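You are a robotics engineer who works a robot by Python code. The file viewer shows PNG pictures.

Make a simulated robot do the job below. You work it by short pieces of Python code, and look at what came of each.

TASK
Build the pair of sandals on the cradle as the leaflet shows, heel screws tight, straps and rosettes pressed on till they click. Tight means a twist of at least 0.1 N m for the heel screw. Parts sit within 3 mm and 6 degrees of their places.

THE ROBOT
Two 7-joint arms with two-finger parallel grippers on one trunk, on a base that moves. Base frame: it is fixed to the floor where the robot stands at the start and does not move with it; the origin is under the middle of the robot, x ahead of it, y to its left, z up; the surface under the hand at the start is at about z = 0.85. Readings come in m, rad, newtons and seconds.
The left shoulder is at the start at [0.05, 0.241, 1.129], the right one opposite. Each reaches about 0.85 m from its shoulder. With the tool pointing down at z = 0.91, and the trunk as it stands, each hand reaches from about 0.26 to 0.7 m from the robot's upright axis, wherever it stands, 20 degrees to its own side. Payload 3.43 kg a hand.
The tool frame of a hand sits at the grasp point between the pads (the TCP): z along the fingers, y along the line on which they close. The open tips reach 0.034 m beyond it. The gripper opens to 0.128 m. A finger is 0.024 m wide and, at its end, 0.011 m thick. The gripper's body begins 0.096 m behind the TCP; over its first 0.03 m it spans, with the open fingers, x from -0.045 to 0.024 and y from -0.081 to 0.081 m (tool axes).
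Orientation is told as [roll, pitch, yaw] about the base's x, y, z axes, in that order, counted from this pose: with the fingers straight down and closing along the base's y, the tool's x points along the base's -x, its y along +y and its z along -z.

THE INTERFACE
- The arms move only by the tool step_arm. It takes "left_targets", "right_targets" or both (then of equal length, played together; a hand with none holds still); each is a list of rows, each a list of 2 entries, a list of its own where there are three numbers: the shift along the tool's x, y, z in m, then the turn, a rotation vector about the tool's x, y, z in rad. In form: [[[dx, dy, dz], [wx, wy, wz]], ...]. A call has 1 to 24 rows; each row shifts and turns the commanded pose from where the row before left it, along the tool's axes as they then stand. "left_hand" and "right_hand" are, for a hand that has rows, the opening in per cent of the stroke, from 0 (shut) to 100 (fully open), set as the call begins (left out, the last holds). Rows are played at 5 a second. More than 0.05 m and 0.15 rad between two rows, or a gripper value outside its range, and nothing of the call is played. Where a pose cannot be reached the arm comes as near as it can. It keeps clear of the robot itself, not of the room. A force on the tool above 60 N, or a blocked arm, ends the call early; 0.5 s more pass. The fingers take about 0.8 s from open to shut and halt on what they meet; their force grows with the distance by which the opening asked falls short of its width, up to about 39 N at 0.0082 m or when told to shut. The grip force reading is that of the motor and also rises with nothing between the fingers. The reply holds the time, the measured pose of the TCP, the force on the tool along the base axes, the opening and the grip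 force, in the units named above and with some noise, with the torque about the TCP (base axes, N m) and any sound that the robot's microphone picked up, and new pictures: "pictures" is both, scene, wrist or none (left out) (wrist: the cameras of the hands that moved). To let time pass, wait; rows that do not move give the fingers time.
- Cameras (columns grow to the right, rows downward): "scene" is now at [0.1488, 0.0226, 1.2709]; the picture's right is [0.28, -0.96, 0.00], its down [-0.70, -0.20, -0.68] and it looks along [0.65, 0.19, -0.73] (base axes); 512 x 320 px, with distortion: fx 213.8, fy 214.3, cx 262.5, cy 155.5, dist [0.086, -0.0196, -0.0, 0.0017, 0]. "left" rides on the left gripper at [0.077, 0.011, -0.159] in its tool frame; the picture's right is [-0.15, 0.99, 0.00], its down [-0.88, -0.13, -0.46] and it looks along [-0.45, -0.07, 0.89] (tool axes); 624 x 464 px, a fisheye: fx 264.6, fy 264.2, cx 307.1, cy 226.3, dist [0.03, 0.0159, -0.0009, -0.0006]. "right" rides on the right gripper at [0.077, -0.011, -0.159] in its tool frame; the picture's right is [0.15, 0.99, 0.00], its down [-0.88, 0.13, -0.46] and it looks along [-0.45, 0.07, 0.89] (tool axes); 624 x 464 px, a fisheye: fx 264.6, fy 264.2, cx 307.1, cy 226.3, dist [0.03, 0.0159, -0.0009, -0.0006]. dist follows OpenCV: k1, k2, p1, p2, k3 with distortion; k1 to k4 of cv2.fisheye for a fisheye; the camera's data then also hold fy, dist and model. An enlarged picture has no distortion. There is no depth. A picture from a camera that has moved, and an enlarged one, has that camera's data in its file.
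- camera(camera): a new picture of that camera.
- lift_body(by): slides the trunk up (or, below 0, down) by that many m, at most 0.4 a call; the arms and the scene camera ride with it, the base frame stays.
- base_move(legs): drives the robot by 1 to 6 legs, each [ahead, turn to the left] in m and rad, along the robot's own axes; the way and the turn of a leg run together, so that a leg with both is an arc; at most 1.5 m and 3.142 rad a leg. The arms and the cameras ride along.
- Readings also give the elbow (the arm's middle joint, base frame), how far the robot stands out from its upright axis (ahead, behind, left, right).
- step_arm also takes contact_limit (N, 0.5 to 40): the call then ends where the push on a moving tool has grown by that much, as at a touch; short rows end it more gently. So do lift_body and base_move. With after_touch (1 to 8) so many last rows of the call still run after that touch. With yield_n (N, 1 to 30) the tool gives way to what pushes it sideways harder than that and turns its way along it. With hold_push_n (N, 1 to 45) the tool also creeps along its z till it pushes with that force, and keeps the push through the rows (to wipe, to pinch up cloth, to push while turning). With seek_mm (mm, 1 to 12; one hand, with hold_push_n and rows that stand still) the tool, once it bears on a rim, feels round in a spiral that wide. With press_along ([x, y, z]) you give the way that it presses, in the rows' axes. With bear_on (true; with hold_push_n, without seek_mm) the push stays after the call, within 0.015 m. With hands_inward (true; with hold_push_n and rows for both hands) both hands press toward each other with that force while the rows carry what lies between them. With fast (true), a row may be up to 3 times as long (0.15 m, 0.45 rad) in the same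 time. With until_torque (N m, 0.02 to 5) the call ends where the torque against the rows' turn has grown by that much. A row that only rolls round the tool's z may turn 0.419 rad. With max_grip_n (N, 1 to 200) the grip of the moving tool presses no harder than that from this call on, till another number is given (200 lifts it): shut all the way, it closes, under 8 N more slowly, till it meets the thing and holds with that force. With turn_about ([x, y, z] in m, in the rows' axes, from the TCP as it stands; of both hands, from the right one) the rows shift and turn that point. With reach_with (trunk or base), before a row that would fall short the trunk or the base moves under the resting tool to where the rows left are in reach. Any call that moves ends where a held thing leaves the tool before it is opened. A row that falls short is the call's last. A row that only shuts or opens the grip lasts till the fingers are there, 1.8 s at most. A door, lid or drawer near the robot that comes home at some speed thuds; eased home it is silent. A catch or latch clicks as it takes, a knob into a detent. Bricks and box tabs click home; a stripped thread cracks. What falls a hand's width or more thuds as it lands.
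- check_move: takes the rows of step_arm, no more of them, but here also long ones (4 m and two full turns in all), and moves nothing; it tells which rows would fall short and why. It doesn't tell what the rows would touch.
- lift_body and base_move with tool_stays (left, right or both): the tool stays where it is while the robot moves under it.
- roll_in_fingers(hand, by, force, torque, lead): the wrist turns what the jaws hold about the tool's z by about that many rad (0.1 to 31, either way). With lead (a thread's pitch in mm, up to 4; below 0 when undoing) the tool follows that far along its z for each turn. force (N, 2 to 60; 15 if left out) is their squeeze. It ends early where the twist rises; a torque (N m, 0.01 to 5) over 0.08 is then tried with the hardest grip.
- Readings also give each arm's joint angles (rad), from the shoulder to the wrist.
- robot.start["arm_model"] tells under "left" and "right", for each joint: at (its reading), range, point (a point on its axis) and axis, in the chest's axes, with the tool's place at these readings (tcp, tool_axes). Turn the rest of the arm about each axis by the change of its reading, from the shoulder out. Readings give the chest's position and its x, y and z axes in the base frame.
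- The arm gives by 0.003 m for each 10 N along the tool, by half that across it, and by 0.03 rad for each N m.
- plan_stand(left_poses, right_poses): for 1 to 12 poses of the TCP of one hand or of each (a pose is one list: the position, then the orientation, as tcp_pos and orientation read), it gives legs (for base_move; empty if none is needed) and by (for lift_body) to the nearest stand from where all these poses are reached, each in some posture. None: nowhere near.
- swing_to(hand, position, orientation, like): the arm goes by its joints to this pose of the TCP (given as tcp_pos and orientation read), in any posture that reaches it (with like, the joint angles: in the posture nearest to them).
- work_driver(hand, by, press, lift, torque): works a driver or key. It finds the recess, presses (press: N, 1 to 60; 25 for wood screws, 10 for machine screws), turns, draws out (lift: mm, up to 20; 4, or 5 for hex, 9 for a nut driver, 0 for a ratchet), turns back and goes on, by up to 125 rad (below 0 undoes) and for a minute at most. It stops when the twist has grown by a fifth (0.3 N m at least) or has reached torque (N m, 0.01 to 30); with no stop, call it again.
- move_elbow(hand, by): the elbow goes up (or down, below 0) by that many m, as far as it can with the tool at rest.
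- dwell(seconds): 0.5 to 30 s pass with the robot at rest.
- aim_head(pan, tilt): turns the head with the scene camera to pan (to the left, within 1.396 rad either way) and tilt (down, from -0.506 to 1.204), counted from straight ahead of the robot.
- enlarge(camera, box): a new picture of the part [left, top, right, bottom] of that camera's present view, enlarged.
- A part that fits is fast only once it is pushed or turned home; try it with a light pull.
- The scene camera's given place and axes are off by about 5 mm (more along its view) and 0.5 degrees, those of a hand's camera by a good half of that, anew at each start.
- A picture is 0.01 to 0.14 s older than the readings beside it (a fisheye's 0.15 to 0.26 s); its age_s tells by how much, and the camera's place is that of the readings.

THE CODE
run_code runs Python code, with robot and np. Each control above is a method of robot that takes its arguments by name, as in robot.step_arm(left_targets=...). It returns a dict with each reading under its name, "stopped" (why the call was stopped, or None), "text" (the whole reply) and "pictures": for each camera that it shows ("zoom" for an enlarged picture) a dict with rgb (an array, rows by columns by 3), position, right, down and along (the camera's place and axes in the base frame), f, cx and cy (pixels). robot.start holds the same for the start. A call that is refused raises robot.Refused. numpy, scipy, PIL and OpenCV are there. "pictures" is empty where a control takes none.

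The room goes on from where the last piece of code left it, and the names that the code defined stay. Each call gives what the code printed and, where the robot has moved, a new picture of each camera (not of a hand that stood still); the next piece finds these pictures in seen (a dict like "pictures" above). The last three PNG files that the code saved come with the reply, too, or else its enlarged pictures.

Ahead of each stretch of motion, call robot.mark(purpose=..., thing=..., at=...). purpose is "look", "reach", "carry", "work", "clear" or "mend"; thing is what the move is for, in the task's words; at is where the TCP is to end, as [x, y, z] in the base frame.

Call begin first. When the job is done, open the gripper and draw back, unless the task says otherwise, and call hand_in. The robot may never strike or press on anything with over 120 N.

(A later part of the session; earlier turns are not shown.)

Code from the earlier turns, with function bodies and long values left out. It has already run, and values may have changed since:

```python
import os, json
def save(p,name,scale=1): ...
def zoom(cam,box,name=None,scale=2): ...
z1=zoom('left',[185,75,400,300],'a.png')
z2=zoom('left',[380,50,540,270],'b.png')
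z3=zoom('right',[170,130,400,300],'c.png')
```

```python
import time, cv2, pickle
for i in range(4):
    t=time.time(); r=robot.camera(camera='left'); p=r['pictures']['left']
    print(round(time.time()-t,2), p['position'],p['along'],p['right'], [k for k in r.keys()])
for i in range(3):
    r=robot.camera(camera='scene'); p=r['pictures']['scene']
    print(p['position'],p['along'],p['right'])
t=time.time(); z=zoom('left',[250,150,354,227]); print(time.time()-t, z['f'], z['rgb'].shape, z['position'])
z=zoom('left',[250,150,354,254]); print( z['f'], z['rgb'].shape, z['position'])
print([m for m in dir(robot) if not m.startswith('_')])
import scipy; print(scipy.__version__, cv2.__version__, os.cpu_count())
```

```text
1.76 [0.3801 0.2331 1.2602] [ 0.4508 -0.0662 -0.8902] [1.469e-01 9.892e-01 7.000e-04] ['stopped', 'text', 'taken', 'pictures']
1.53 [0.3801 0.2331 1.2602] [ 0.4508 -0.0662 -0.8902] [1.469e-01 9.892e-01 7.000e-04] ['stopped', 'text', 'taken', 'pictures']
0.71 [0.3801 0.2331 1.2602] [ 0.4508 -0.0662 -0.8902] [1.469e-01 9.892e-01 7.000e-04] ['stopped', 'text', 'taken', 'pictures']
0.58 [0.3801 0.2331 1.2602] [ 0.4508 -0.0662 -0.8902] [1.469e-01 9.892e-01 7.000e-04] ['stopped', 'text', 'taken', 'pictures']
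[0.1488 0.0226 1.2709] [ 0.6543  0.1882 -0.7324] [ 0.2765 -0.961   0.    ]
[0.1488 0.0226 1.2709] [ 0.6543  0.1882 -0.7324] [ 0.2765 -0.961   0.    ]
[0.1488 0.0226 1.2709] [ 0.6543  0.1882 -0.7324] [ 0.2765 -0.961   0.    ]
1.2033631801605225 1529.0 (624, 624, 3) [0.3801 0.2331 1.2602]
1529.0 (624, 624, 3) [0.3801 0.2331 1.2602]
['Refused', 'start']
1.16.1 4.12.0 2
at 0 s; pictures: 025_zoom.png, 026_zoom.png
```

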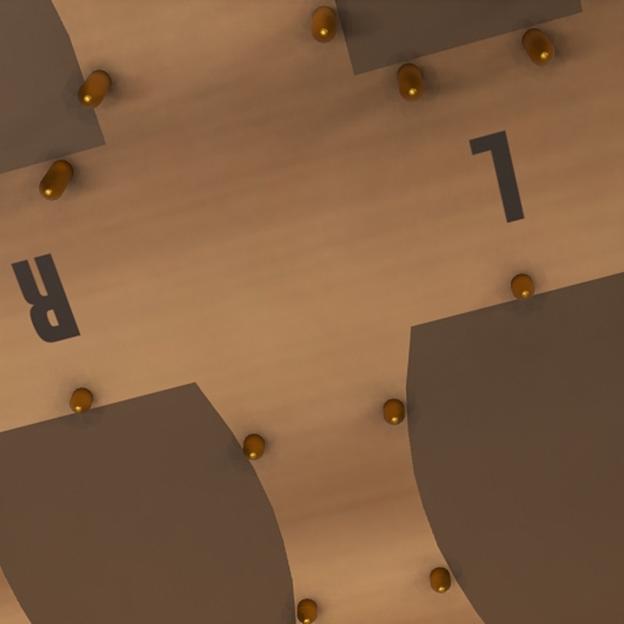

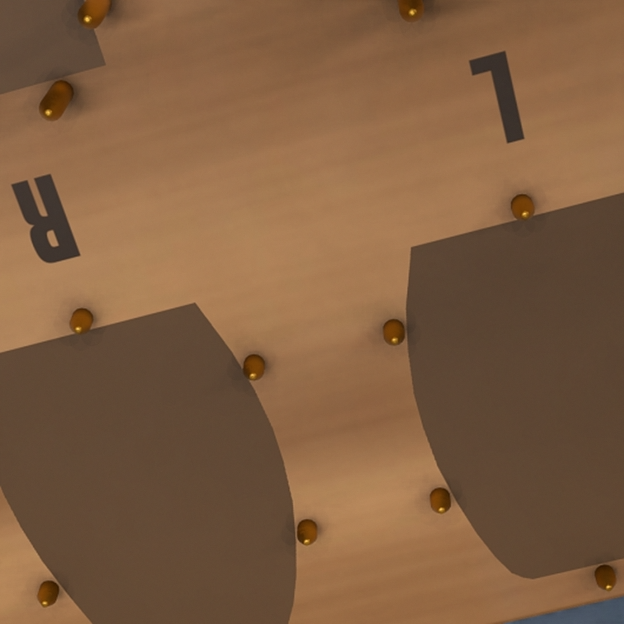

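```python
lib = r'''
import numpy as np, cv2, pickle, time
from PIL import Image, ImageDraw
from scipy.spatial.transform import Rotation as Rot
from scipy.optimize import least_squares
np.set_printoptions(precision=4,suppress=True,linewidth=160)
if 'CAL' not in globals():
    CAL={c:np.zeros(6) for c in ('scene','left','right')}
def orth(M):
    u,s,vt=np.linalg.svd(M); return u@vt
class View:
    def __init__(s,p,cam):
        s.cam=cam; s.img=np.asarray(p['rgb']).astype(np.uint8)
        s.p0=np.array(p['position'],float); s.R0=orth(np.array([p['right'],p['down'],p['along']],float).T)
        s.f=p['f']; s.fy=p.get('fy',p['f']); s.cx=p['cx']; s.cy=p['cy']
        s.model=p.get('model'); s.dist=np.array(p['dist'],float) if 'dist' in p else None
    def pose(s,cal=None):
        c=(CAL if cal is None else cal)[s.cam]
        return s.p0+s.R0@c[3:], s.R0@Rot.from_rotvec(c[:3]).as_matrix()
    def proj(s,P,cal=None):
        p,R=s.pose(cal); P=np.asarray(P,float); X=(P.reshape(-1,3)-p)@R
        if s.model=='fisheye':
            r=np.hypot(X[:,0],X[:,1])+1e-12; th=np.arctan2(r,X[:,2]); k=s.dist
            td=th*(1+k[0]*th**2+k[1]*th**4+k[2]*th**6+k[3]*th**8); x=X[:,0]/r*td; y=X[:,1]/r*td
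        else:
            zz=np.where(X[:,2]>1e-6,X[:,2],1e-6); x=X[:,0]/zz; y=X[:,1]/zz
            if s.model=='radial':
                k1,k2,p1,p2,k3=s.dist; r2=x*x+y*y; d=1+k1*r2+k2*r2**2+k3*r2**3
                x,y=x*d+2*p1*x*y+p2*(r2+2*x*x), y*d+p1*(r2+2*y*y)+2*p2*x*y
        return np.stack([s.f*x+s.cx,s.fy*y+s.cy],-1).reshape(P.shape[:-1]+(2,))
    def ray(s,uv,cal=None):
        p,R=s.pose(cal); uv=np.asarray(uv,float).reshape(-1,2)
        K=np.array([[s.f,0,s.cx],[0,s.fy,s.cy],[0,0,1.]])
        if s.model=='fisheye': n=cv2.fisheye.undistortPoints(uv[:,None],K,s.dist)[:,0]
        elif s.model=='radial': n=cv2.undistortPoints(uv[:,None],K,s.dist)[:,0]
        else: n=(uv-[s.cx,s.cy])/[s.f,s.fy]
        d=np.c_[n,np.ones(len(n))]@R.T
        return p,d/np.linalg.norm(d,axis=1,keepdims=True)
    def onz(s,uv,z):
        p,d=s.ray(uv); P=p+d*((z-p[2])/d[:,2])[:,None]
        return P[0] if np.ndim(uv)==1 else P
    def onplane(s,uv,P0,n):
        p,d=s.ray(uv); n=np.asarray(n,float); P=p+d*((np.asarray(P0)-p)@n/(d@n))[:,None]
        return P[0] if np.ndim(uv)==1 else P
def tri(obs,verbose=False):
    A=np.zeros((3,3)); b=np.zeros(3); L=[]
    for v,uv in obs:
        p,d=v.ray(uv); d=d[0]; M=np.eye(3)-np.outer(d,d); A+=M; b+=M@p; L.append((M,p))
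    P=np.linalg.solve(A,b); e=[1000*np.linalg.norm(M@(P-p)) for M,p in L]
    return P,np.round(e,2)
def raw(cam):
    return View(robot.camera(camera=cam)['pictures'][cam],cam)
def zbox(cam,box):
    return View(robot.enlarge(camera=cam,box=[int(round(b)) for b in box])['pictures']['zoom'],cam)
def zat(rv,P,w=None):
    """enlarge the camera of raw view rv around world point P; w box width in raw px"""
    H,W=rv.img.shape[:2]; u,v=rv.proj(P)
    if w is None: w=W/6
    h=w*H/W if rv.cam=='scene' else w
    l=np.clip(u-w/2,0,W-w); t=np.clip(v-h/2,0,H-h)
    return zbox(rv.cam,[l,t,l+w,t+h])
def ortho(views,xr,yr,z,res=0.00025,grid=0.01,plane=None):
    """top view: up = +x, left = +y"""
    xs=np.arange(xr[1],xr[0],-res); ys=np.arange(yr[1],yr[0],-res)
    Y,X=np.meshgrid(ys,xs); Z=np.full_like(X,z) if plane is None else plane(X,Y)
    P=np.stack([X,Y,Z],-1)
    out=np.zeros(X.shape+(3,),np.uint8); best=np.zeros(X.shape)
    if isinstance(views,View): views=[views]
    for v in views:
        uv=v.proj(P).astype(np.float32); H,W=v.img.shape[:2]
        m=np.minimum(np.minimum(uv[...,0],W-1-uv[...,0]),np.minimum(uv[...,1],H-1-uv[...,1]))
        sc=np.where(m>1,v.f+np.minimum(m,100),0)
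        im=cv2.remap(v.img,uv[...,0],uv[...,1],cv2.INTER_CUBIC)
        k=sc>best; out[k]=im[k]; best[k]=sc[k]
    return Ortho(out,xr[1],yr[1],res,z)
class Ortho:
    def __init__(s,img,x0,y0,res,z): s.img=img; s.x0=x0; s.y0=y0; s.res=res; s.z=z
    def w(s,uv):
        uv=np.asarray(uv,float); return np.stack([s.x0-uv[...,1]*s.res,s.y0-uv[...,0]*s.res,np.full(uv.shape[:-1],s.z)],-1)
    def px(s,P):
        P=np.asarray(P,float); return np.stack([(s.y0-P[...,1])/s.res,(s.x0-P[...,0])/s.res],-1)
    def drawn(s,grid=0.02,pts=None,lines=None):
        im=s.img.copy(); H,W=im.shape[:2]
        if grid:
            ov=im.copy()
            for x in np.arange(np.ceil((s.x0-H*s.res)/grid)*grid,s.x0,grid):
                r=int(round((s.x0-x)/s.res)); cv2.line(ov,(0,r),(W,r),(255,255,255),1); cv2.putText(im,'%d'%round(x*1000),(1,r-2),0,0.38,(255,255,0),1,cv2.LINE_AA)
            for y in np.arange(np.ceil((s.y0-W*s.res)/grid)*grid,s.y0,grid):
                c=int(round((s.y0-y)/s.res)); cv2.line(ov,(c,0),(c,H),(255,255,255),1); cv2.putText(im,'%d'%round(y*1000),(c+2,11),0,0.38,(255,255,0),1,cv2.LINE_AA)
            im=cv2.addWeighted(im,0.8,ov,0.2,0)
        if pts is not None:
            for p in s.px(np.asarray(pts)): cross(im,p)
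        for l in (lines or []): poly(im,s.px(np.asarray(l)))
        return im
def cross(im,p,c=(0,255,0),n=5):
    x,y=p; f=lambda a:int(round(a*16))
    if not(abs(x)<1e5 and abs(y)<1e5): return
    cv2.line(im,(f(x-n),f(y)),(f(x+n),f(y)),c,1,cv2.LINE_AA,4); cv2.line(im,(f(x),f(y-n)),(f(x),f(y+n)),c,1,cv2.LINE_AA,4)
def poly(im,pts,c=(0,255,0),closed=True):
    cv2.polylines(im,[np.round(np.clip(pts,-1e5,1e5)*16).astype(np.int32)],closed,c,1,cv2.LINE_AA,4)
def put(im,name='a.png'): Image.fromarray(im).save(name)
def drawv(v,pts=None,lines=None,s=1,closed=True):
    im=v.img.copy() if s==1 else cv2.resize(v.img,None,fx=s,fy=s,interpolation=cv2.INTER_CUBIC)
    f=lambda uv:(uv+0.5)*s-0.5
    if pts is not None:
        for p in f(v.proj(np.asarray(pts,float).reshape(-1,3))): cross(im,p)
    for l in (lines or []): poly(im,f(v.proj(np.asarray(l))),closed=closed)
    return im
def hcat(ims):
    H=max(i.shape[0] for i in ims); return np.concatenate([np.pad(i,((0,H-i.shape[0]),(0,4),(0,0))) for i in ims],1)
def vcat(ims):
    W=max(i.shape[1] for i in ims); return np.concatenate([np.pad(i,((0,4),(0,W-i.shape[1]),(0,0))) for i in ims],0)
def tiles(cam,box,w=None):
    if w is None: w=88 if cam=='scene' else 104
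    h=w*320/512 if cam=='scene' else w
    nx=int(np.ceil((box[2]-box[0]-w)/(w*0.85)))+1; ny=int(np.ceil((box[3]-box[1]-h)/(h*0.85)))+1
    return [zbox(cam,[l,t,l+w,t+h]) for t in np.linspace(box[1],box[3]-h,max(ny,1)) for l in np.linspace(box[0],box[2]-w,max(nx,1))]
'''
open('lib1.py','w').write(lib); exec(lib)
S0=tiles('scene',[65,55,512,225]); L0=tiles('left',[40,55,540,310]); R0=tiles('right',[165,125,600,300])
rS0,rL0,rR0=raw('scene'),raw('left'),raw('right')
print(len(S0),len(L0),len(R0))
put(ortho(S0,(0.28,0.85),(-0.45,0.65),0.85,res=0.0008).drawn(0.05),'a.png')
put(ortho(L0,(0.28,0.85),(-0.45,0.65),0.85,res=0.0008).drawn(0.05),'b.png')
put(ortho(R0,(0.28,0.85),(-0.45,0.65),0.85,res=0.0008).drawn(0.05),'c.png')
```

```text
24 18 10
at 0 s; pictures: a.png, b.png, c.png
```

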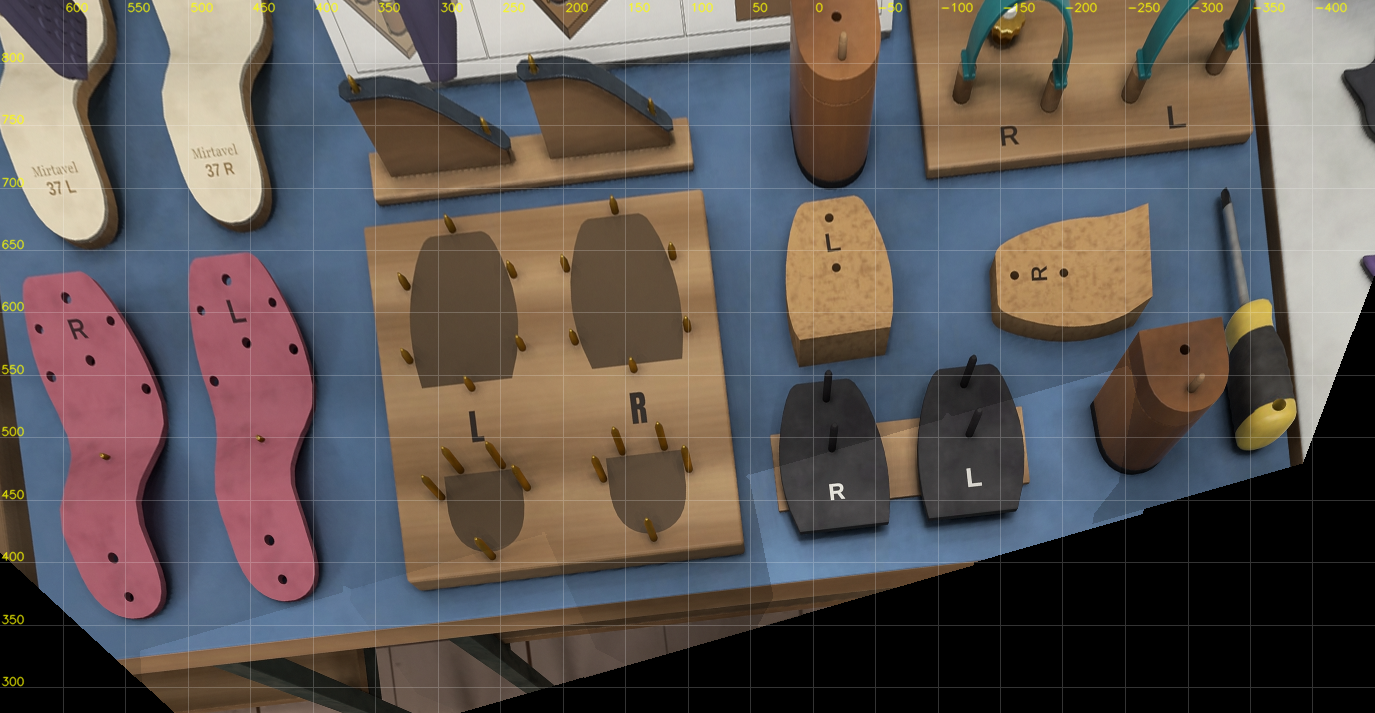

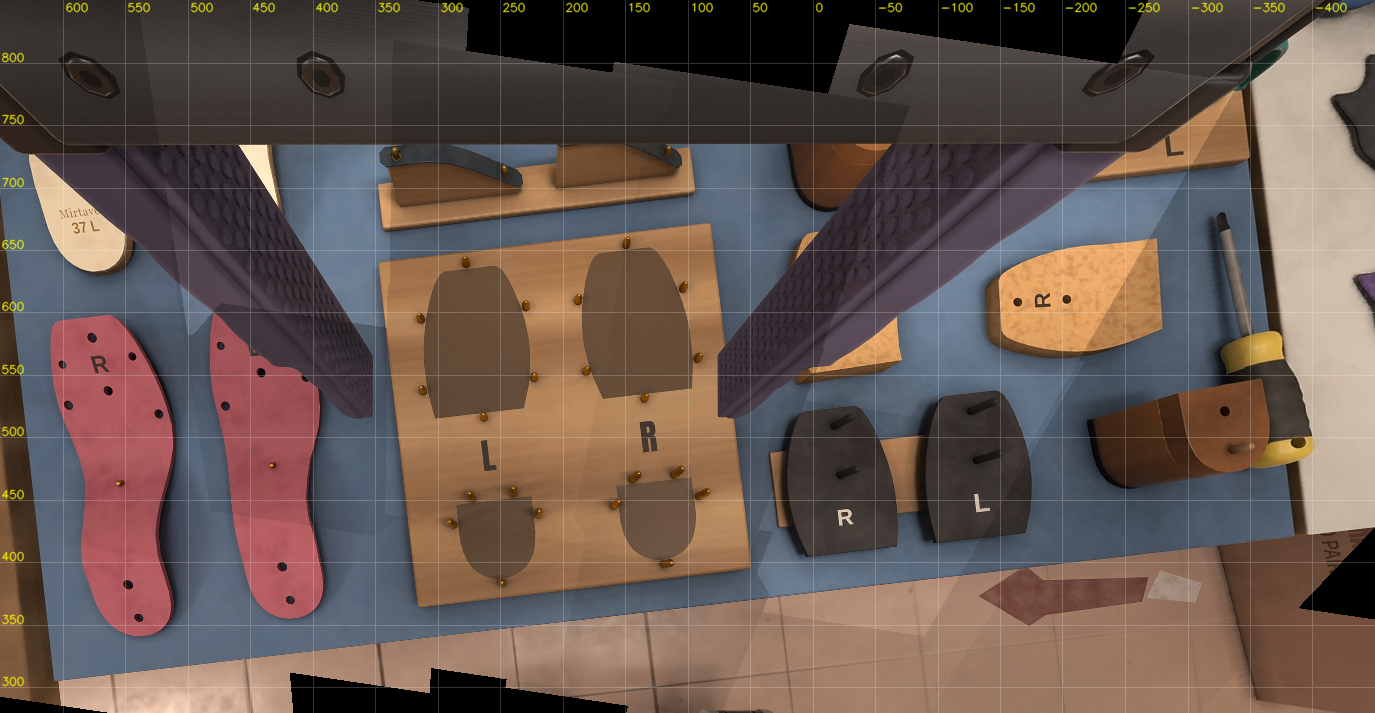

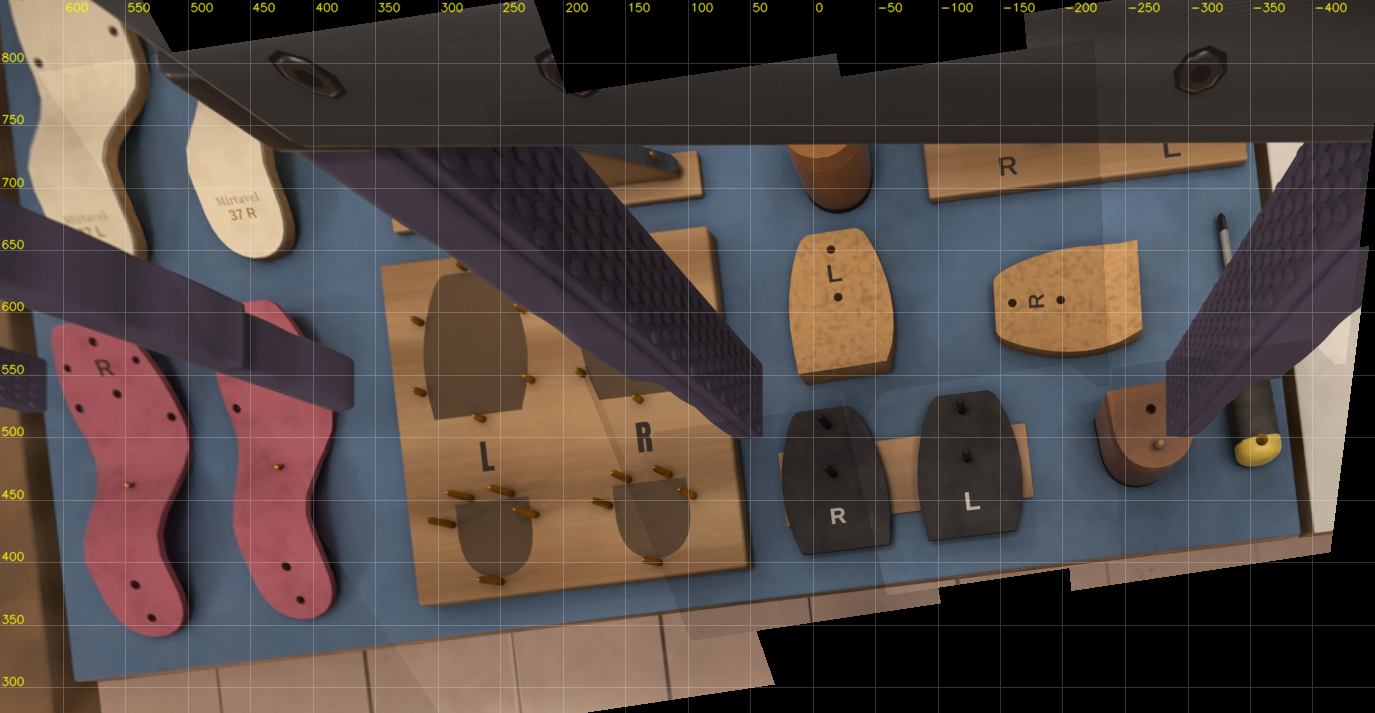

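```python
st=robot.start
def Rtool(o):
    return Rot.from_euler('xyz',o).as_matrix()@np.diag([-1.,1,-1])
for h,rv in (('left',rL0),('right',rR0)):
    R=Rtool(st[h+'_orientation']); p=np.array(st[h+'_tcp_pos'])
    print(h,R.T@(rv.p0-p)); print(R.T@rv.R0)
MOUNT={}
ims=[]
FT={}
for h,rv,sg in (('left',rL0,1),('right',rR0,-1)):
    R=Rtool(st[h+'_orientation']); p=rv.p0-R@np.array([0.077,0.011*sg,-0.159])
    row=[]
    for s in (-1,1):
        c=np.array([[x,s*y,z] for x,y,z in [(0.012,0.064,0.034),(-0.012,0.064,0.034),(-0.012,0.064,0.0),(0.012,0.064,0.0)]])
        P=c@R.T+p
        v=zat(rv,P.mean(0),80); FT[h,s]=v
        row.append(drawv(v,lines=[P]))
    ims.append(hcat(row))
put(vcat(ims),'a.png')
put(hcat([zbox('left',[90,0,330,200]).img,zbox('right',[270,0,510,200]).img]),'b.png')
```

```text
left [ 0.0778  0.0131 -0.1583]
[[-0.1479 -0.8803 -0.4507]
 [ 0.989  -0.132  -0.0667]
 [-0.0008 -0.4556  0.8902]]
right [ 0.0752 -0.0135 -0.1589]
[[ 0.1488 -0.8808 -0.4495]
 [ 0.9889  0.1329  0.0669]
 [ 0.0008 -0.4545  0.8908]]
at 0 s; pictures: a.png, b.png
```

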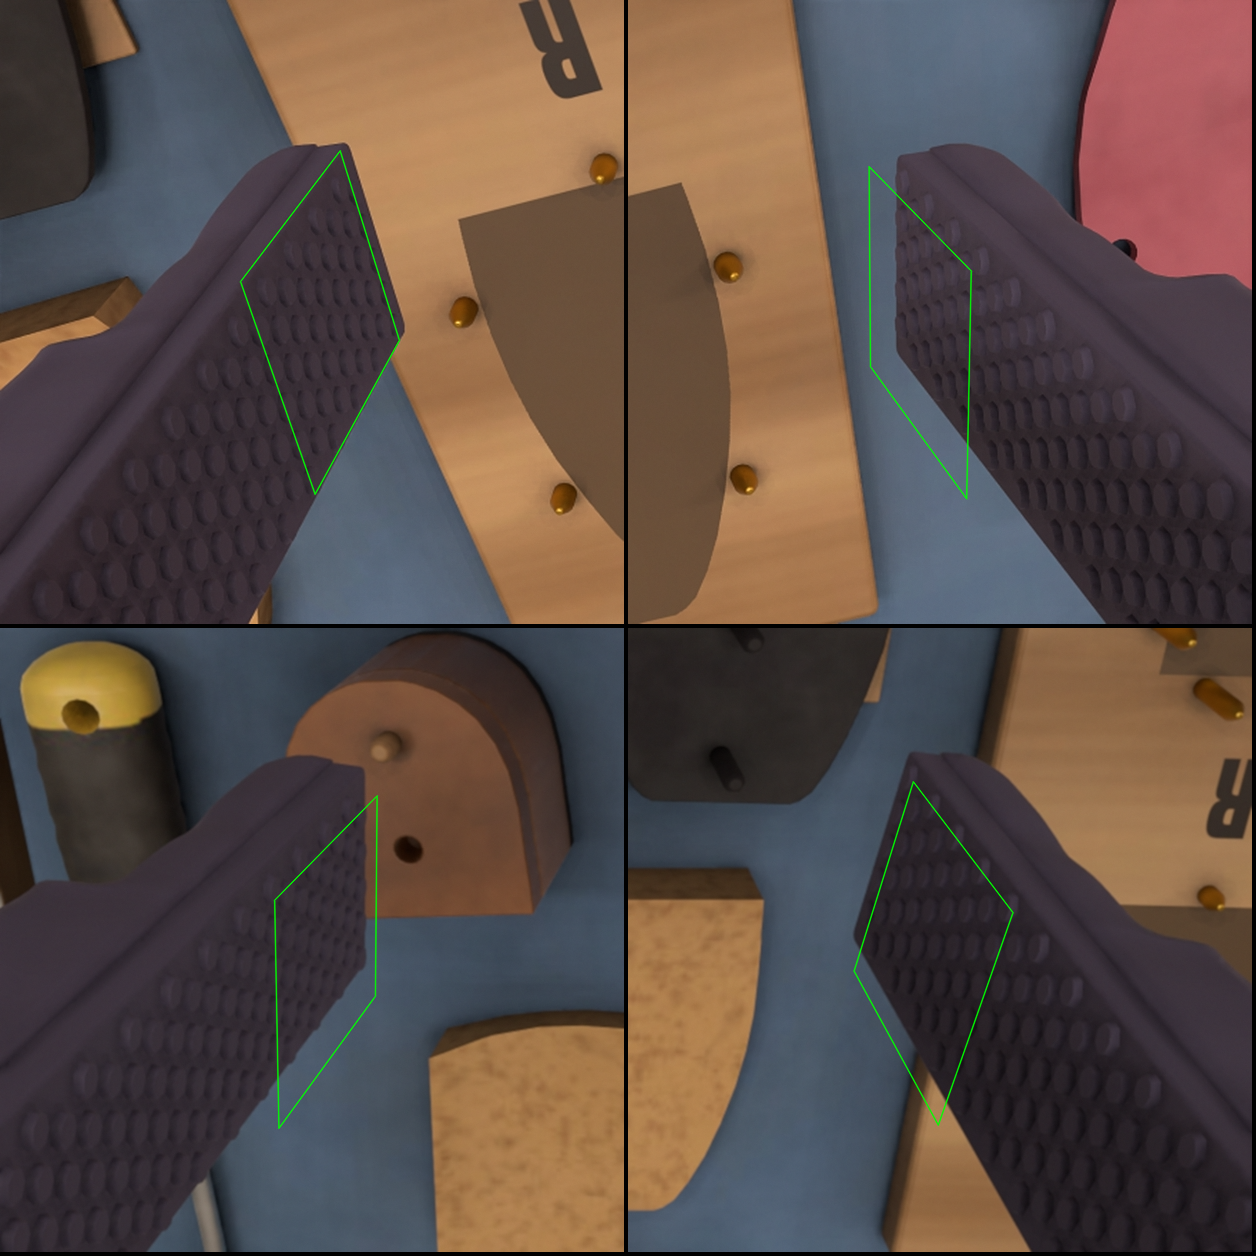

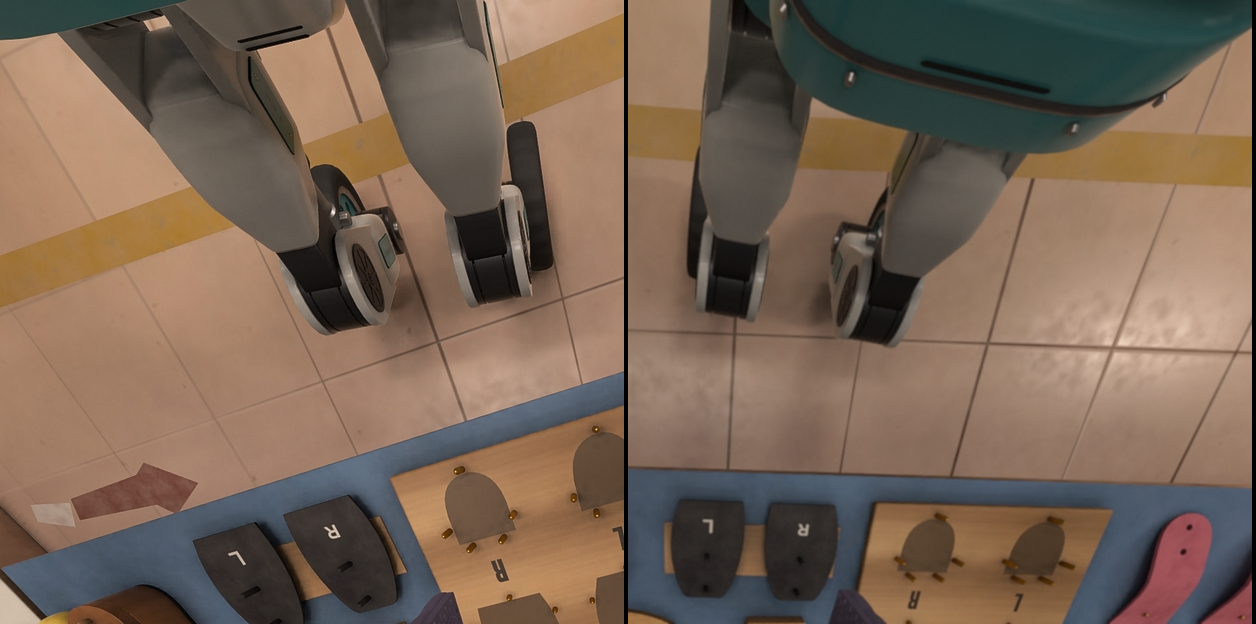

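```python
lib2 = r'''
if 'OBS' not in globals():
    OBS=[]   # (name, cam, p0, R0, dir in camera frame, sigma rad)
    PTS={}; TOBS=[]; PRI={}
    MT={'left':np.array([0.077,0.011,-0.159]),'right':np.array([0.077,-0.011,-0.159])}
ZC={c:np.zeros(6) for c in ('scene','left','right')}
def camdir(v,uv):
    p,d=v.ray(uv,ZC); return v.R0.T@d[0]
def stn(v): return (v.cam,)+tuple(np.round(v.p0,4))+tuple(np.round(v.R0[:,0],3))
def addobs(name,v,uv,sig=0.0006):
    k=stn(v)
    OBS[:]=[o for o in OBS if not(o[0]==name and o[6]==k)]
    OBS.append((name,v.cam,v.p0.copy(),v.R0.copy(),camdir(v,uv),sig,k))
def bestview(views,P,margin=15):
    if isinstance(views,View): views=[views]
    b=None;bs=-1
    for v in views:
        u,w=v.proj(P); H,W=v.img.shape[:2]; m=min(u,w,W-1-u,H-1-w)
        if m>margin and v.f+min(m,300)*5>bs: bs=v.f+min(m,300)*5; b=v
    return b
def tripoint(name):
    A=np.zeros((3,3)); b=np.zeros(3)
    for o in OBS:
        if o[0]!=name: continue
        c=CAL[o[1]]; p=o[2]+o[3]@c[3:]; d=o[3]@Rot.from_rotvec(c[:3]).as_matrix()@o[4]
        M=np.eye(3)-np.outer(d,d); A+=M; b+=M@p
    return np.linalg.solve(A+1e-9*np.eye(3),b)
def patch(views,P,half=0.008,res=0.0001,n=(0,0,1)):
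    n=np.asarray(n,float); n=n/np.linalg.norm(n); ex=np.array([1.,0,0]); ex=ex-n*(ex@n); ex/=np.linalg.norm(ex); ey=np.cross(n,ex)
    k=int(round(half/res)); a=np.arange(-k,k+1)*res
    G=np.asarray(P)[None,None]-a[:,None,None]*ex-a[None,:,None]*ey
    v=bestview(views,P)
    if v is None: return None,None,None
    uv=v.proj(G).astype(np.float32)
    return cv2.remap(v.img,uv[...,0],uv[...,1],cv2.INTER_CUBIC,borderMode=cv2.BORDER_REPLICATE),v,(ex,ey)
def gray(im,s=1.5):
    g=cv2.cvtColor(im,cv2.COLOR_RGB2GRAY).astype(np.float32); return cv2.GaussianBlur(np.log(g+20),(0,0),s)
def match(ref,views,P,search=0.004,res=0.0001,n=(0,0,1)):
    half=(ref.shape[0]-1)/2*res
    im,v,e=patch(views,P,half+search,res,n)
    if im is None: return None
    c=cv2.matchTemplate(gray(im),gray(ref),cv2.TM_CCOEFF_NORMED)
    i,j=np.unravel_index(c.argmax(),c.shape)
    if i in(0,c.shape[0]-1) or j in(0,c.shape[1]-1): return None
    di=0.5*(c[i-1,j]-c[i+1,j])/(c[i-1,j]-2*c[i,j]+c[i+1,j]); dj=0.5*(c[i,j-1]-c[i,j+1])/(c[i,j-1]-2*c[i,j]+c[i,j+1])
    k=(c.shape[0]-1)/2
    Q=np.asarray(P)-(i+di-k)*res*e[0]-(j+dj-k)*res*e[1]
    return v,v.proj(Q),float(c[i,j]),Q
'''
open('lib2.py','w').write(lib2); exec(lib2)
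# mount rotation (camera axes in tool frame), symmetric
def mountR(sg):
    return orth(np.array([[-0.1484*sg,-0.8805,-0.4501],[0.989,-0.1325*sg,-0.0668*sg],[0,-0.455,0.8905]]))
MR={'left':mountR(1),'right':mountR(-1)}
# finger-tip observations: (hand, dir in cam frame, sx, sy, opening)
TOBS.clear()
for h,s,sx,uv in [('left',-1,1,(346,143)),('left',-1,-1,(405,330)),('left',1,1,(269,156)),('left',1,-1,(269,351)),
                  ('right',-1,1,(365,140)),('right',-1,-1,(365,340)),('right',1,1,(284,125)),('right',1,-1,(225,310))]:
    TOBS.append((h,camdir(FT[h,s],uv),sx,s,0.128))
lib3=r'''
def BA(verbose=True,tipsig=0.002):
    names=sorted({o[0] for o in OBS if sum(q[0]==o[0] for q in OBS)>1})
    idx={n:i for i,n in enumerate(names)}; cams=['scene','left','right']; ci={c:i for i,c in enumerate(cams)}
    ob=[o for o in OBS if o[0] in idx]
    I=np.array([idx[o[0]] for o in ob]); C=np.array([ci[o[1]] for o in ob]); P0=np.array([o[2] for o in ob]); RR=np.array([o[3] for o in ob]); D=np.array([o[4] for o in ob]); SG=np.array([o[5] for o in ob])
    E1=np.cross(D,[0,1,0]); E1/=np.linalg.norm(E1,axis=1,keepdims=True); E2=np.cross(D,E1)
    x0=np.concatenate([CAL[c] for c in cams]+[np.zeros(3)]+[PTS[n] if n in PTS else tripoint(n) for n in names])
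    ps=np.r_[[0.009]*3,0.005,0.005,0.010,[0.005]*3,0.003,0.003,0.005,[0.005]*3,0.003,0.003,0.005,0.0005,0.0005,0.0007]
    def parts(x):
        cal=x[:18].reshape(3,6); Rc=Rot.from_rotvec(cal[:,:3]).as_matrix(); P=x[21:].reshape(-1,3)
        X=np.einsum('nji,nj->ni',RR,P[I]-P0)-cal[C,3:]; X=np.einsum('nji,nj->ni',Rc[C],X); ds=np.linalg.norm(X,axis=1); X=X/ds[:,None]
        r=np.stack([(X*E1).sum(1),(X*E2).sum(1)],1)
        t=[]
        for h,d,sx,sy,op in TOBS:
            Q=np.array([sx*(0.012+x[18]),sy*(op/2+x[19]),0.034+x[20]]); Y=Rc[ci[h]].T@(MR[h].T@(Q-MT[h])-cal[ci[h],3:]); Y/=np.linalg.norm(Y)
            t+=list((Y-d)[:2])
        pr=[(P[idx[n]][k]-val)/sg for n,(k,val,sg) in PRI.items() if n in idx]
        return r,ds,np.array(t),np.array(pr)
    def f(x):
        r,ds,t,pr=parts(x); return np.r_[(r/SG[:,None]).ravel(),t/tipsig,pr,x[:21]/ps]
    s=least_squares(f,x0,loss='soft_l1',f_scale=2.0,x_scale=1e-3)
    x=s.x
    for c in cams: CAL[c]=x[6*ci[c]:6*ci[c]+6].copy()
    for n in names: PTS[n]=x[21+3*idx[n]:24+3*idx[n]].copy()
    r,ds,t,pr=parts(x); e=np.linalg.norm(r,axis=1)*ds*1000
    cov=np.linalg.inv(s.jac.T@s.jac); sd=np.sqrt(np.diag(cov))
    if verbose:
        for c in cams: print(c,'deg',np.round(np.degrees(CAL[c][:3]),2),'mm',np.round(CAL[c][3:]*1000,1),'sd',np.round(np.degrees(sd[6*ci[c]:6*ci[c]+3]),2),np.round(sd[6*ci[c]+3:6*ci[c]+6]*1000,1))
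        print('tip',np.round(x[18:21]*1000,2),'tipres mm',np.round(t*210,1)); print('n',len(e),'rms mm',np.sqrt((e**2).mean()).round(2),'pt sd',np.round(np.median(sd[21:].reshape(-1,3),0)*1000,2))
        print('worst',[(ob[i][0],ob[i][1],round(e[i],2)) for i in np.argsort(-e)[:6]])
    return ob,e
'''
open('lib3.py','w').write(lib3); exec(lib3)
man={'Lsole_rl':[(422,388),(435,418),(435,420)],'Lsole_rr':[(512,378),(524,408),(521,409)],'Rsole_rl':[(592,368),(603,398),(599,399)],
'Lheel_fl':[(445,477),(457,505),(456,505)],'Rheel_fr':[(686,451),(692,478),(688,478)],'mR_screw':[(113,558),(128,584),(135,585)],'mL_screw':[(269,540),(282,567),(286,567)],
'pR_h1':[(1014,275),(1018,302),(1012,303)],'pR_h2':[(1064,273),(1067,299),(1061,300)],'h1_hole':[(1184,350),(1225,411),(1151,409)],
'oL_let':[(974,478),(982,503),(972,501)],'oR_let':[(837,491),(845,517),(838,515)],'mR_toe':[(66,297),(92,338),(93,342)],
'cL_let':[(477,427),(489,456),(487,457)],'cR_let':[(638,408),(648,437),(644,437)],'mR_dowel':[(129,597),(138,618),(152,618)],'mL_dowel':[(282,579),(290,600),(300,600)],'mR_mid':[(90,360),(108,391),(117,394)]}
OBS.clear(); PTS.clear()
for c in CAL: CAL[c]=np.zeros(6)
for n,l in man.items():
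    for (u,v),vs in zip(l,(S0,L0,R0)):
        P=np.array([0.85-v*0.0008,0.65-u*0.0008,0.85]); b=bestview(vs,P,2)
        addobs(n,b,b.proj(P),0.002)
BA()
for n in PTS: print(n,PTS[n])
```

```text
scene deg [-0.77  0.01 -0.22] mm [-0.4  3.5 -0.7] sd [0.35 0.21 0.19] [2.1 3.2 1.8]
left deg [-0.24  0.06 -0.04] mm [-1.9  0.2  3.3] sd [0.24 0.21 0.12] [0.9 0.9 1.7]
right deg [0.05 0.19 0.15] mm [-0.2  3.2  1. ] sd [0.19 0.18 0.12] [0.7 0.8 1.7]
tip [-0.33  0.18 -0.04] tipres mm [-0.  -0.1 -0.1 -0.1  0.  -0.1  0.   0.2  0.1  0.1  0.  -0.2 -0.2  0.  -0.   0.2]
n 54 rms mm 0.33 pt sd [1.54 1.39 3.16]
worst [('Rheel_fr', 'scene', np.float64(1.33)), ('mR_screw', 'right', np.float64(0.67)), ('Rheel_fr', 'right', np.float64(0.58)), ('oL_let', 'right', np.float64(0.5)), ('oR_let', 'right', np.float64(0.47)), ('Rheel_fr', 'left', np.float64(0.47))]
Lheel_fl [0.4471 0.2808 0.8595]
Lsole_rl [0.5148 0.2981 0.8591]
Lsole_rr [0.5224 0.2289 0.86  ]
Rheel_fr [0.4686 0.0975 0.8585]
Rsole_rl [0.5303 0.1676 0.86  ]
cL_let [0.4851 0.256  0.8598]
cR_let [0.5003 0.1325 0.8597]
h1_hole [ 0.5055 -0.2551  0.9036]
mL_dowel [0.373  0.414  0.8511]
mL_screw [0.3989 0.4171 0.8582]
mR_dowel [0.3587 0.5349 0.8501]
mR_mid [0.537  0.5552 0.8556]
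mR_screw [0.3853 0.5379 0.8572]
mR_toe [0.5737 0.5593 0.8658]
oL_let [ 0.4492 -0.126   0.8602]
oR_let [ 0.4385 -0.0205  0.8596]
pR_h1 [ 0.6065 -0.1572  0.8574]
pR_h2 [ 0.609 -0.196  0.857]
at 0 s; pictures: none, as the robot has not moved
```

```python
lib4=r'''
if 'REF' not in globals(): REF={}
def mkref(name,views,P=None,half=0.008,n=(0,0,1),sig=0.0005):
    P=PTS[name] if P is None else np.asarray(P,float)
    im,v,e=patch(views,P,half,0.0001,n); REF[name]=(im,n); PTS[name]=P.copy()
    OBS[:]=[o for o in OBS if o[0]!=name]
    addobs(name,v,v.proj(P),sig)
def auto(views,names=None,search=0.004,thr=0.8,sig=0.0006,add=True,quiet=False):
    out={}
    for nme in (names or list(REF)):
        ref,n=REF[nme]; m=match(ref,views,PTS[nme],search,0.0001,n)
        if m is None or m[2]<thr: continue
        if add: addobs(nme,m[0],m[1],sig*max(1,(1500/m[0].f)**0.5 if m[0].cam!='scene' else 1))
        out[nme]=(round(m[2],2),np.round((m[3]-PTS[nme])[:2]*1000,2).tolist())
    if not quiet: print(out)
    return out
'''
open('lib4.py','w').write(lib4); exec(lib4)
for n in list(PTS):
    mkref(n,L0,half=0.012 if 'let' in n else 0.007)
# more planar features
def fromL(u,v,z,views=L0):
    c=[CAL[k].copy() for k in CAL]
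    P=np.array([0.85-v*0.0008,0.65-u*0.0008,0.85]); b=bestview(views,P,2); return b.onz(b.proj(P,ZC),z)
mkref('Lheel_fr',L0,fromL(531,496,0.8595),0.006); mkref('Rheel_fl',L0,fromL(617,486,0.8595),0.005); mkref('Rsole_rr',L0,fromL(692,388,0.8595),0.007)
mkref('trayL',S0,fromL(1176,117,0.853,S0),0.012); mkref('trayR',S0,fromL(1009,135,0.853,S0),0.012)
mkref('pL_h1',R0,fromL(831,249,0.8575,R0),0.007); mkref('pL_h2',R0,fromL(838,297,0.8575,R0),0.007); mkref('pL_let',R0,fromL(835,273,0.8575,R0),0.009)
mkref('pR_let',L0,fromL(1042,300,0.857),0.009)
for vs in (S0,L0,R0): auto(vs,search=0.006)
BA()
for n in PTS: print(n,PTS[n])
put(ortho(L0,(0.35,0.68),(0.03,0.36),0.8595,res=0.0003).drawn(0.02),'a.png')
```

```text
{'Lheel_fl': (0.98, [0.08, 0.14]), 'Lsole_rl': (1.0, [0.33, 0.45]), 'Lsole_rr': (1.0, [-0.05, 0.28]), 'Rheel_fr': (0.91, [2.83, -4.14]), 'Rsole_rl': (1.0, [0.08, 0.26]), 'cL_let': (0.99, [-0.06, 0.14]), 'cR_let': (0.99, [0.28, 0.5]), 'h1_hole': (0.99, [0.06, -0.12]), 'mL_dowel': (0.94, [-0.24, -0.27]), 'mL_screw': (0.96, [-0.25, -0.23]), 'mR_dowel': (0.94, [0.08, -0.22]), 'mR_mid': (0.96, [-0.37, -0.07]), 'mR_screw': (0.95, [0.12, -0.02]), 'mR_toe': (0.9, [-0.27, 0.08]), 'oL_let': (1.0, [0.11, 0.03]), 'oR_let': (0.99, [0.21, 0.3]), 'pR_h1': (0.99, [-0.26, -0.32]), 'pR_h2': (0.99, [0.1, -0.06]), 'Lheel_fr': (0.88, [1.06, -0.45]), 'Rheel_fl': (0.96, [0.35, 0.3]), 'Rsole_rr': (1.0, [0.49, 0.71]), 'trayL': (1.0, [0.0, 0.0]), 'trayR': (1.0, [0.0, -0.0]), 'pL_h1': (0.99, [0.05, 1.03]), 'pL_h2': (1.0, [-0.18, 0.97]), 'pL_let': (0.99, [0.05, 0.94]), 'pR_let': (0.99, [0.18, 0.13])}
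{'Lheel_fl': (1.0, [-0.0, 0.0]), 'Lsole_rl': (1.0, [0.0, 0.0]), 'Lsole_rr': (1.0, [0.0, 0.0]), 'Rheel_fr': (1.0, [-0.0, -0.0]), 'Rsole_rl': (1.0, [0.0, 0.0]), 'cL_let': (1.0, [-0.0, -0.0]), 'cR_let': (1.0, [-0.01, -0.0]), 'h1_hole': (1.0, [0.0, 0.0]), 'mL_dowel': (1.0, [-0.0, -0.0]), 'mL_screw': (1.0, [-0.0, -0.0]), 'mR_dowel': (1.0, [0.0, -0.0]), 'mR_mid': (1.0, [-0.0, -0.0]), 'mR_screw': (1.0, [-0.0, -0.0]), 'mR_toe': (1.0, [0.0, -0.0]), 'oL_let': (1.0, [-0.0, 0.0]), 'oR_let': (1.0, [0.0, -0.0]), 'pR_h1': (1.0, [0.0, -0.0]), 'pR_h2': (1.0, [0.0, 0.0]), 'Lheel_fr': (1.0, [-0.0, -0.0]), 'Rheel_fl': (1.0, [0.0, -0.0]), 'Rsole_rr': (1.0, [-0.0, -0.0]), 'pR_let': (1.0, [0.0, -0.0])}
{'Lheel_fl': (0.83, [-1.04, -0.0]), 'Lsole_rl': (0.99, [0.12, -0.14]), 'Lsole_rr': (0.99, [0.09, -0.48]), 'Rheel_fr': (0.96, [0.1, 1.22]), 'Rsole_rl': (0.99, [0.01, -0.56]), 'cL_let': (0.98, [0.17, -0.23]), 'cR_let': (0.99, [-0.0, 0.03]), 'h1_hole': (0.97, [0.49, 0.16]), 'mL_dowel': (0.91, [0.17, -0.21]), 'mL_screw': (0.93, [0.05, -0.11]), 'mR_dowel': (0.94, [0.01, 0.64]), 'mR_mid': (0.94, [-0.19, -0.05]), 'mR_screw': (0.95, [0.03, 0.97]), 'mR_toe': (0.9, [-0.35, -0.68]), 'oL_let': (0.99, [0.52, -0.0]), 'oR_let': (0.98, [0.42, 0.03]), 'pR_h1': (0.98, [-0.41, -0.56]), 'pR_h2': (0.98, [-0.4, 0.11]), 'Lheel_fr': (0.98, [0.1, 0.25]), 'Rheel_fl': (0.97, [0.25, 0.17]), 'trayR': (1.0, [-1.4, 0.05]), 'pL_h1': (1.0, [0.0, -0.0]), 'pL_h2': (1.0, [-0.0, 0.0]), 'pL_let': (1.0, [0.0, 0.0]), 'pR_let': (0.99, [-0.44, 0.3])}
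scene deg [-0.92 -0.14 -0.13] mm [ 0.5  2.3 -0.3] sd [0.22 0.14 0.13] [1.  1.8 1.6]
left deg [-0.18  0.26 -0.07] mm [-2.7  0.4  3.7] sd [0.21 0.17 0.1 ] [0.7 0.8 1.6]
right deg [0.01 0.25 0.13] mm [-0.4  3.1  0.6] sd [0.18 0.14 0.1 ] [0.6 0.8 1.7]
tip [-0.33  0.16 -0.02] tipres mm [-0.1 -0.2 -0.2 -0.1  0.2 -0.1  0.1  0.3  0.2  0.1  0.1 -0.2 -0.3  0.1 -0.1  0.2]
n 73 rms mm 0.6 pt sd [1.13 0.86 2.  ]
worst [('Rheel_fr', 'scene', np.float64(4.92)), ('Lheel_fl', 'right', np.float64(0.88)), ('Lheel_fr', 'scene', np.float64(0.7)), ('Rheel_fr', 'left', np.float64(0.34)), ('Rheel_fr', 'right', np.float64(0.32)), ('Lheel_fr', 'left', np.float64(0.25))]
Lheel_fl [0.4467 0.2813 0.86  ]
Lsole_rl [0.5145 0.2987 0.8593]
Lsole_rr [0.5225 0.2297 0.8595]
Rheel_fr [0.4686 0.0983 0.8596]
Rsole_rl [0.5305 0.1683 0.8593]
cL_let [0.485  0.2567 0.8596]
cR_let [0.5003 0.1333 0.8595]
h1_hole [ 0.5069 -0.2554  0.9012]
mL_dowel [0.3727 0.4144 0.8515]
mL_screw [0.3985 0.4175 0.8586]
mR_dowel [0.3582 0.5346 0.8516]
mR_mid [0.5366 0.5563 0.8557]
mR_screw [0.3846 0.5376 0.8587]
mR_toe [0.5733 0.5605 0.8658]
oL_let [ 0.4501 -0.1258  0.8585]
oR_let [ 0.4391 -0.0198  0.8586]
pR_h1 [ 0.6079 -0.1575  0.8546]
pR_h2 [ 0.6102 -0.1959  0.8546]
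Lheel_fr [0.4541 0.2237 0.8601]
Rheel_fl [0.462  0.1573 0.8596]
Rsole_rr [0.5381 0.0994 0.8596]
trayL [ 0.7346 -0.2848  0.853 ]
trayR [ 0.7201 -0.1537  0.8506]
pL_h1 [ 0.6515 -0.0132  0.8542]
pL_h2 [ 0.6133 -0.0188  0.8543]
pL_let [ 0.6323 -0.0164  0.8545]
pR_let [ 0.6096 -0.1761  0.8549]
at 0 s; pictures: a.png
```

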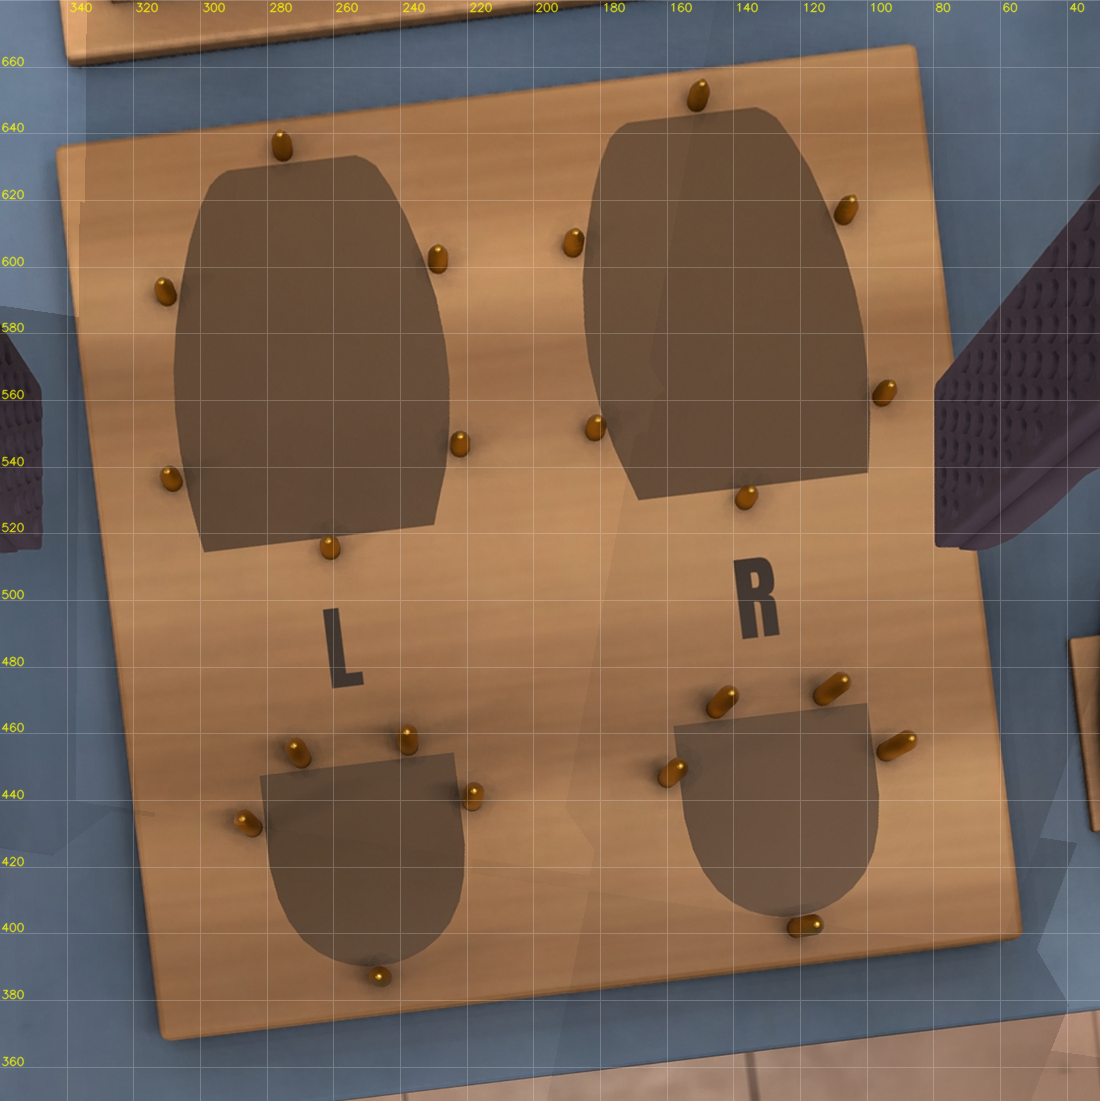

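```python
def dropobs(name,cam): OBS[:]=[o for o in OBS if not(o[0]==name and o[1]==cam)]
dropobs('Rheel_fr','scene'); dropobs('Lheel_fl','right'); dropobs('Lheel_fr','scene')
BA()
for k in ['Lheel_fl','Lheel_fr','Rheel_fl','Rheel_fr']: REF.pop(k,None)
def ticks(im,step=50):
    im=im.copy(); H,W=im.shape[:2]
    for x in range(0,W,step):
        cv2.line(im,(x,0),(x,6),(255,255,0),1)
        if x%(2*step)==0: cv2.putText(im,str(x),(x+2,16),0,0.38,(255,255,0),1,cv2.LINE_AA)
    for y in range(0,H,step):
        cv2.line(im,(0,y),(6,y),(255,255,0),1)
        if y%(2*step)==0: cv2.putText(im,str(y),(8,y+4),0,0.38,(255,255,0),1,cv2.LINE_AA)
    return im
P=[0.49,-0.255,0.875]
a,b,c=zat(rS0,P,85),zat(rL0,P,70),zat(rR0,P,70)
put(ticks(a.img),'a.png'); put(ticks(b.img),'b.png'); put(ticks(c.img),'c.png')
```

```text
scene deg [-0.91 -0.19 -0.13] mm [ 1.3  2.4 -0.2] sd [0.22 0.15 0.13] [1.  1.8 1.6]
left deg [-0.18  0.23 -0.07] mm [-2.6  0.4  3.7] sd [0.21 0.17 0.1 ] [0.7 0.8 1.6]
right deg [0.02 0.24 0.12] mm [-0.4  3.1  0.6] sd [0.18 0.14 0.1 ] [0.6 0.8 1.7]
tip [-0.33  0.17 -0.02] tipres mm [-0.1 -0.2 -0.2 -0.1  0.1 -0.1  0.1  0.3  0.2  0.1  0.1 -0.2 -0.3  0.1 -0.1  0.2]
n 70 rms mm 0.08 pt sd [1.13 0.86 2.  ]
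worst [('h1_hole', 'left', np.float64(0.21)), ('mR_toe', 'right', np.float64(0.21)), ('mR_screw', 'right', np.float64(0.18)), ('h1_hole', 'right', np.float64(0.13)), ('mR_mid', 'right', np.float64(0.12)), ('Lsole_rl', 'right', np.float64(0.12))]
at 0 s; pictures: a.png, b.png, c.png
```

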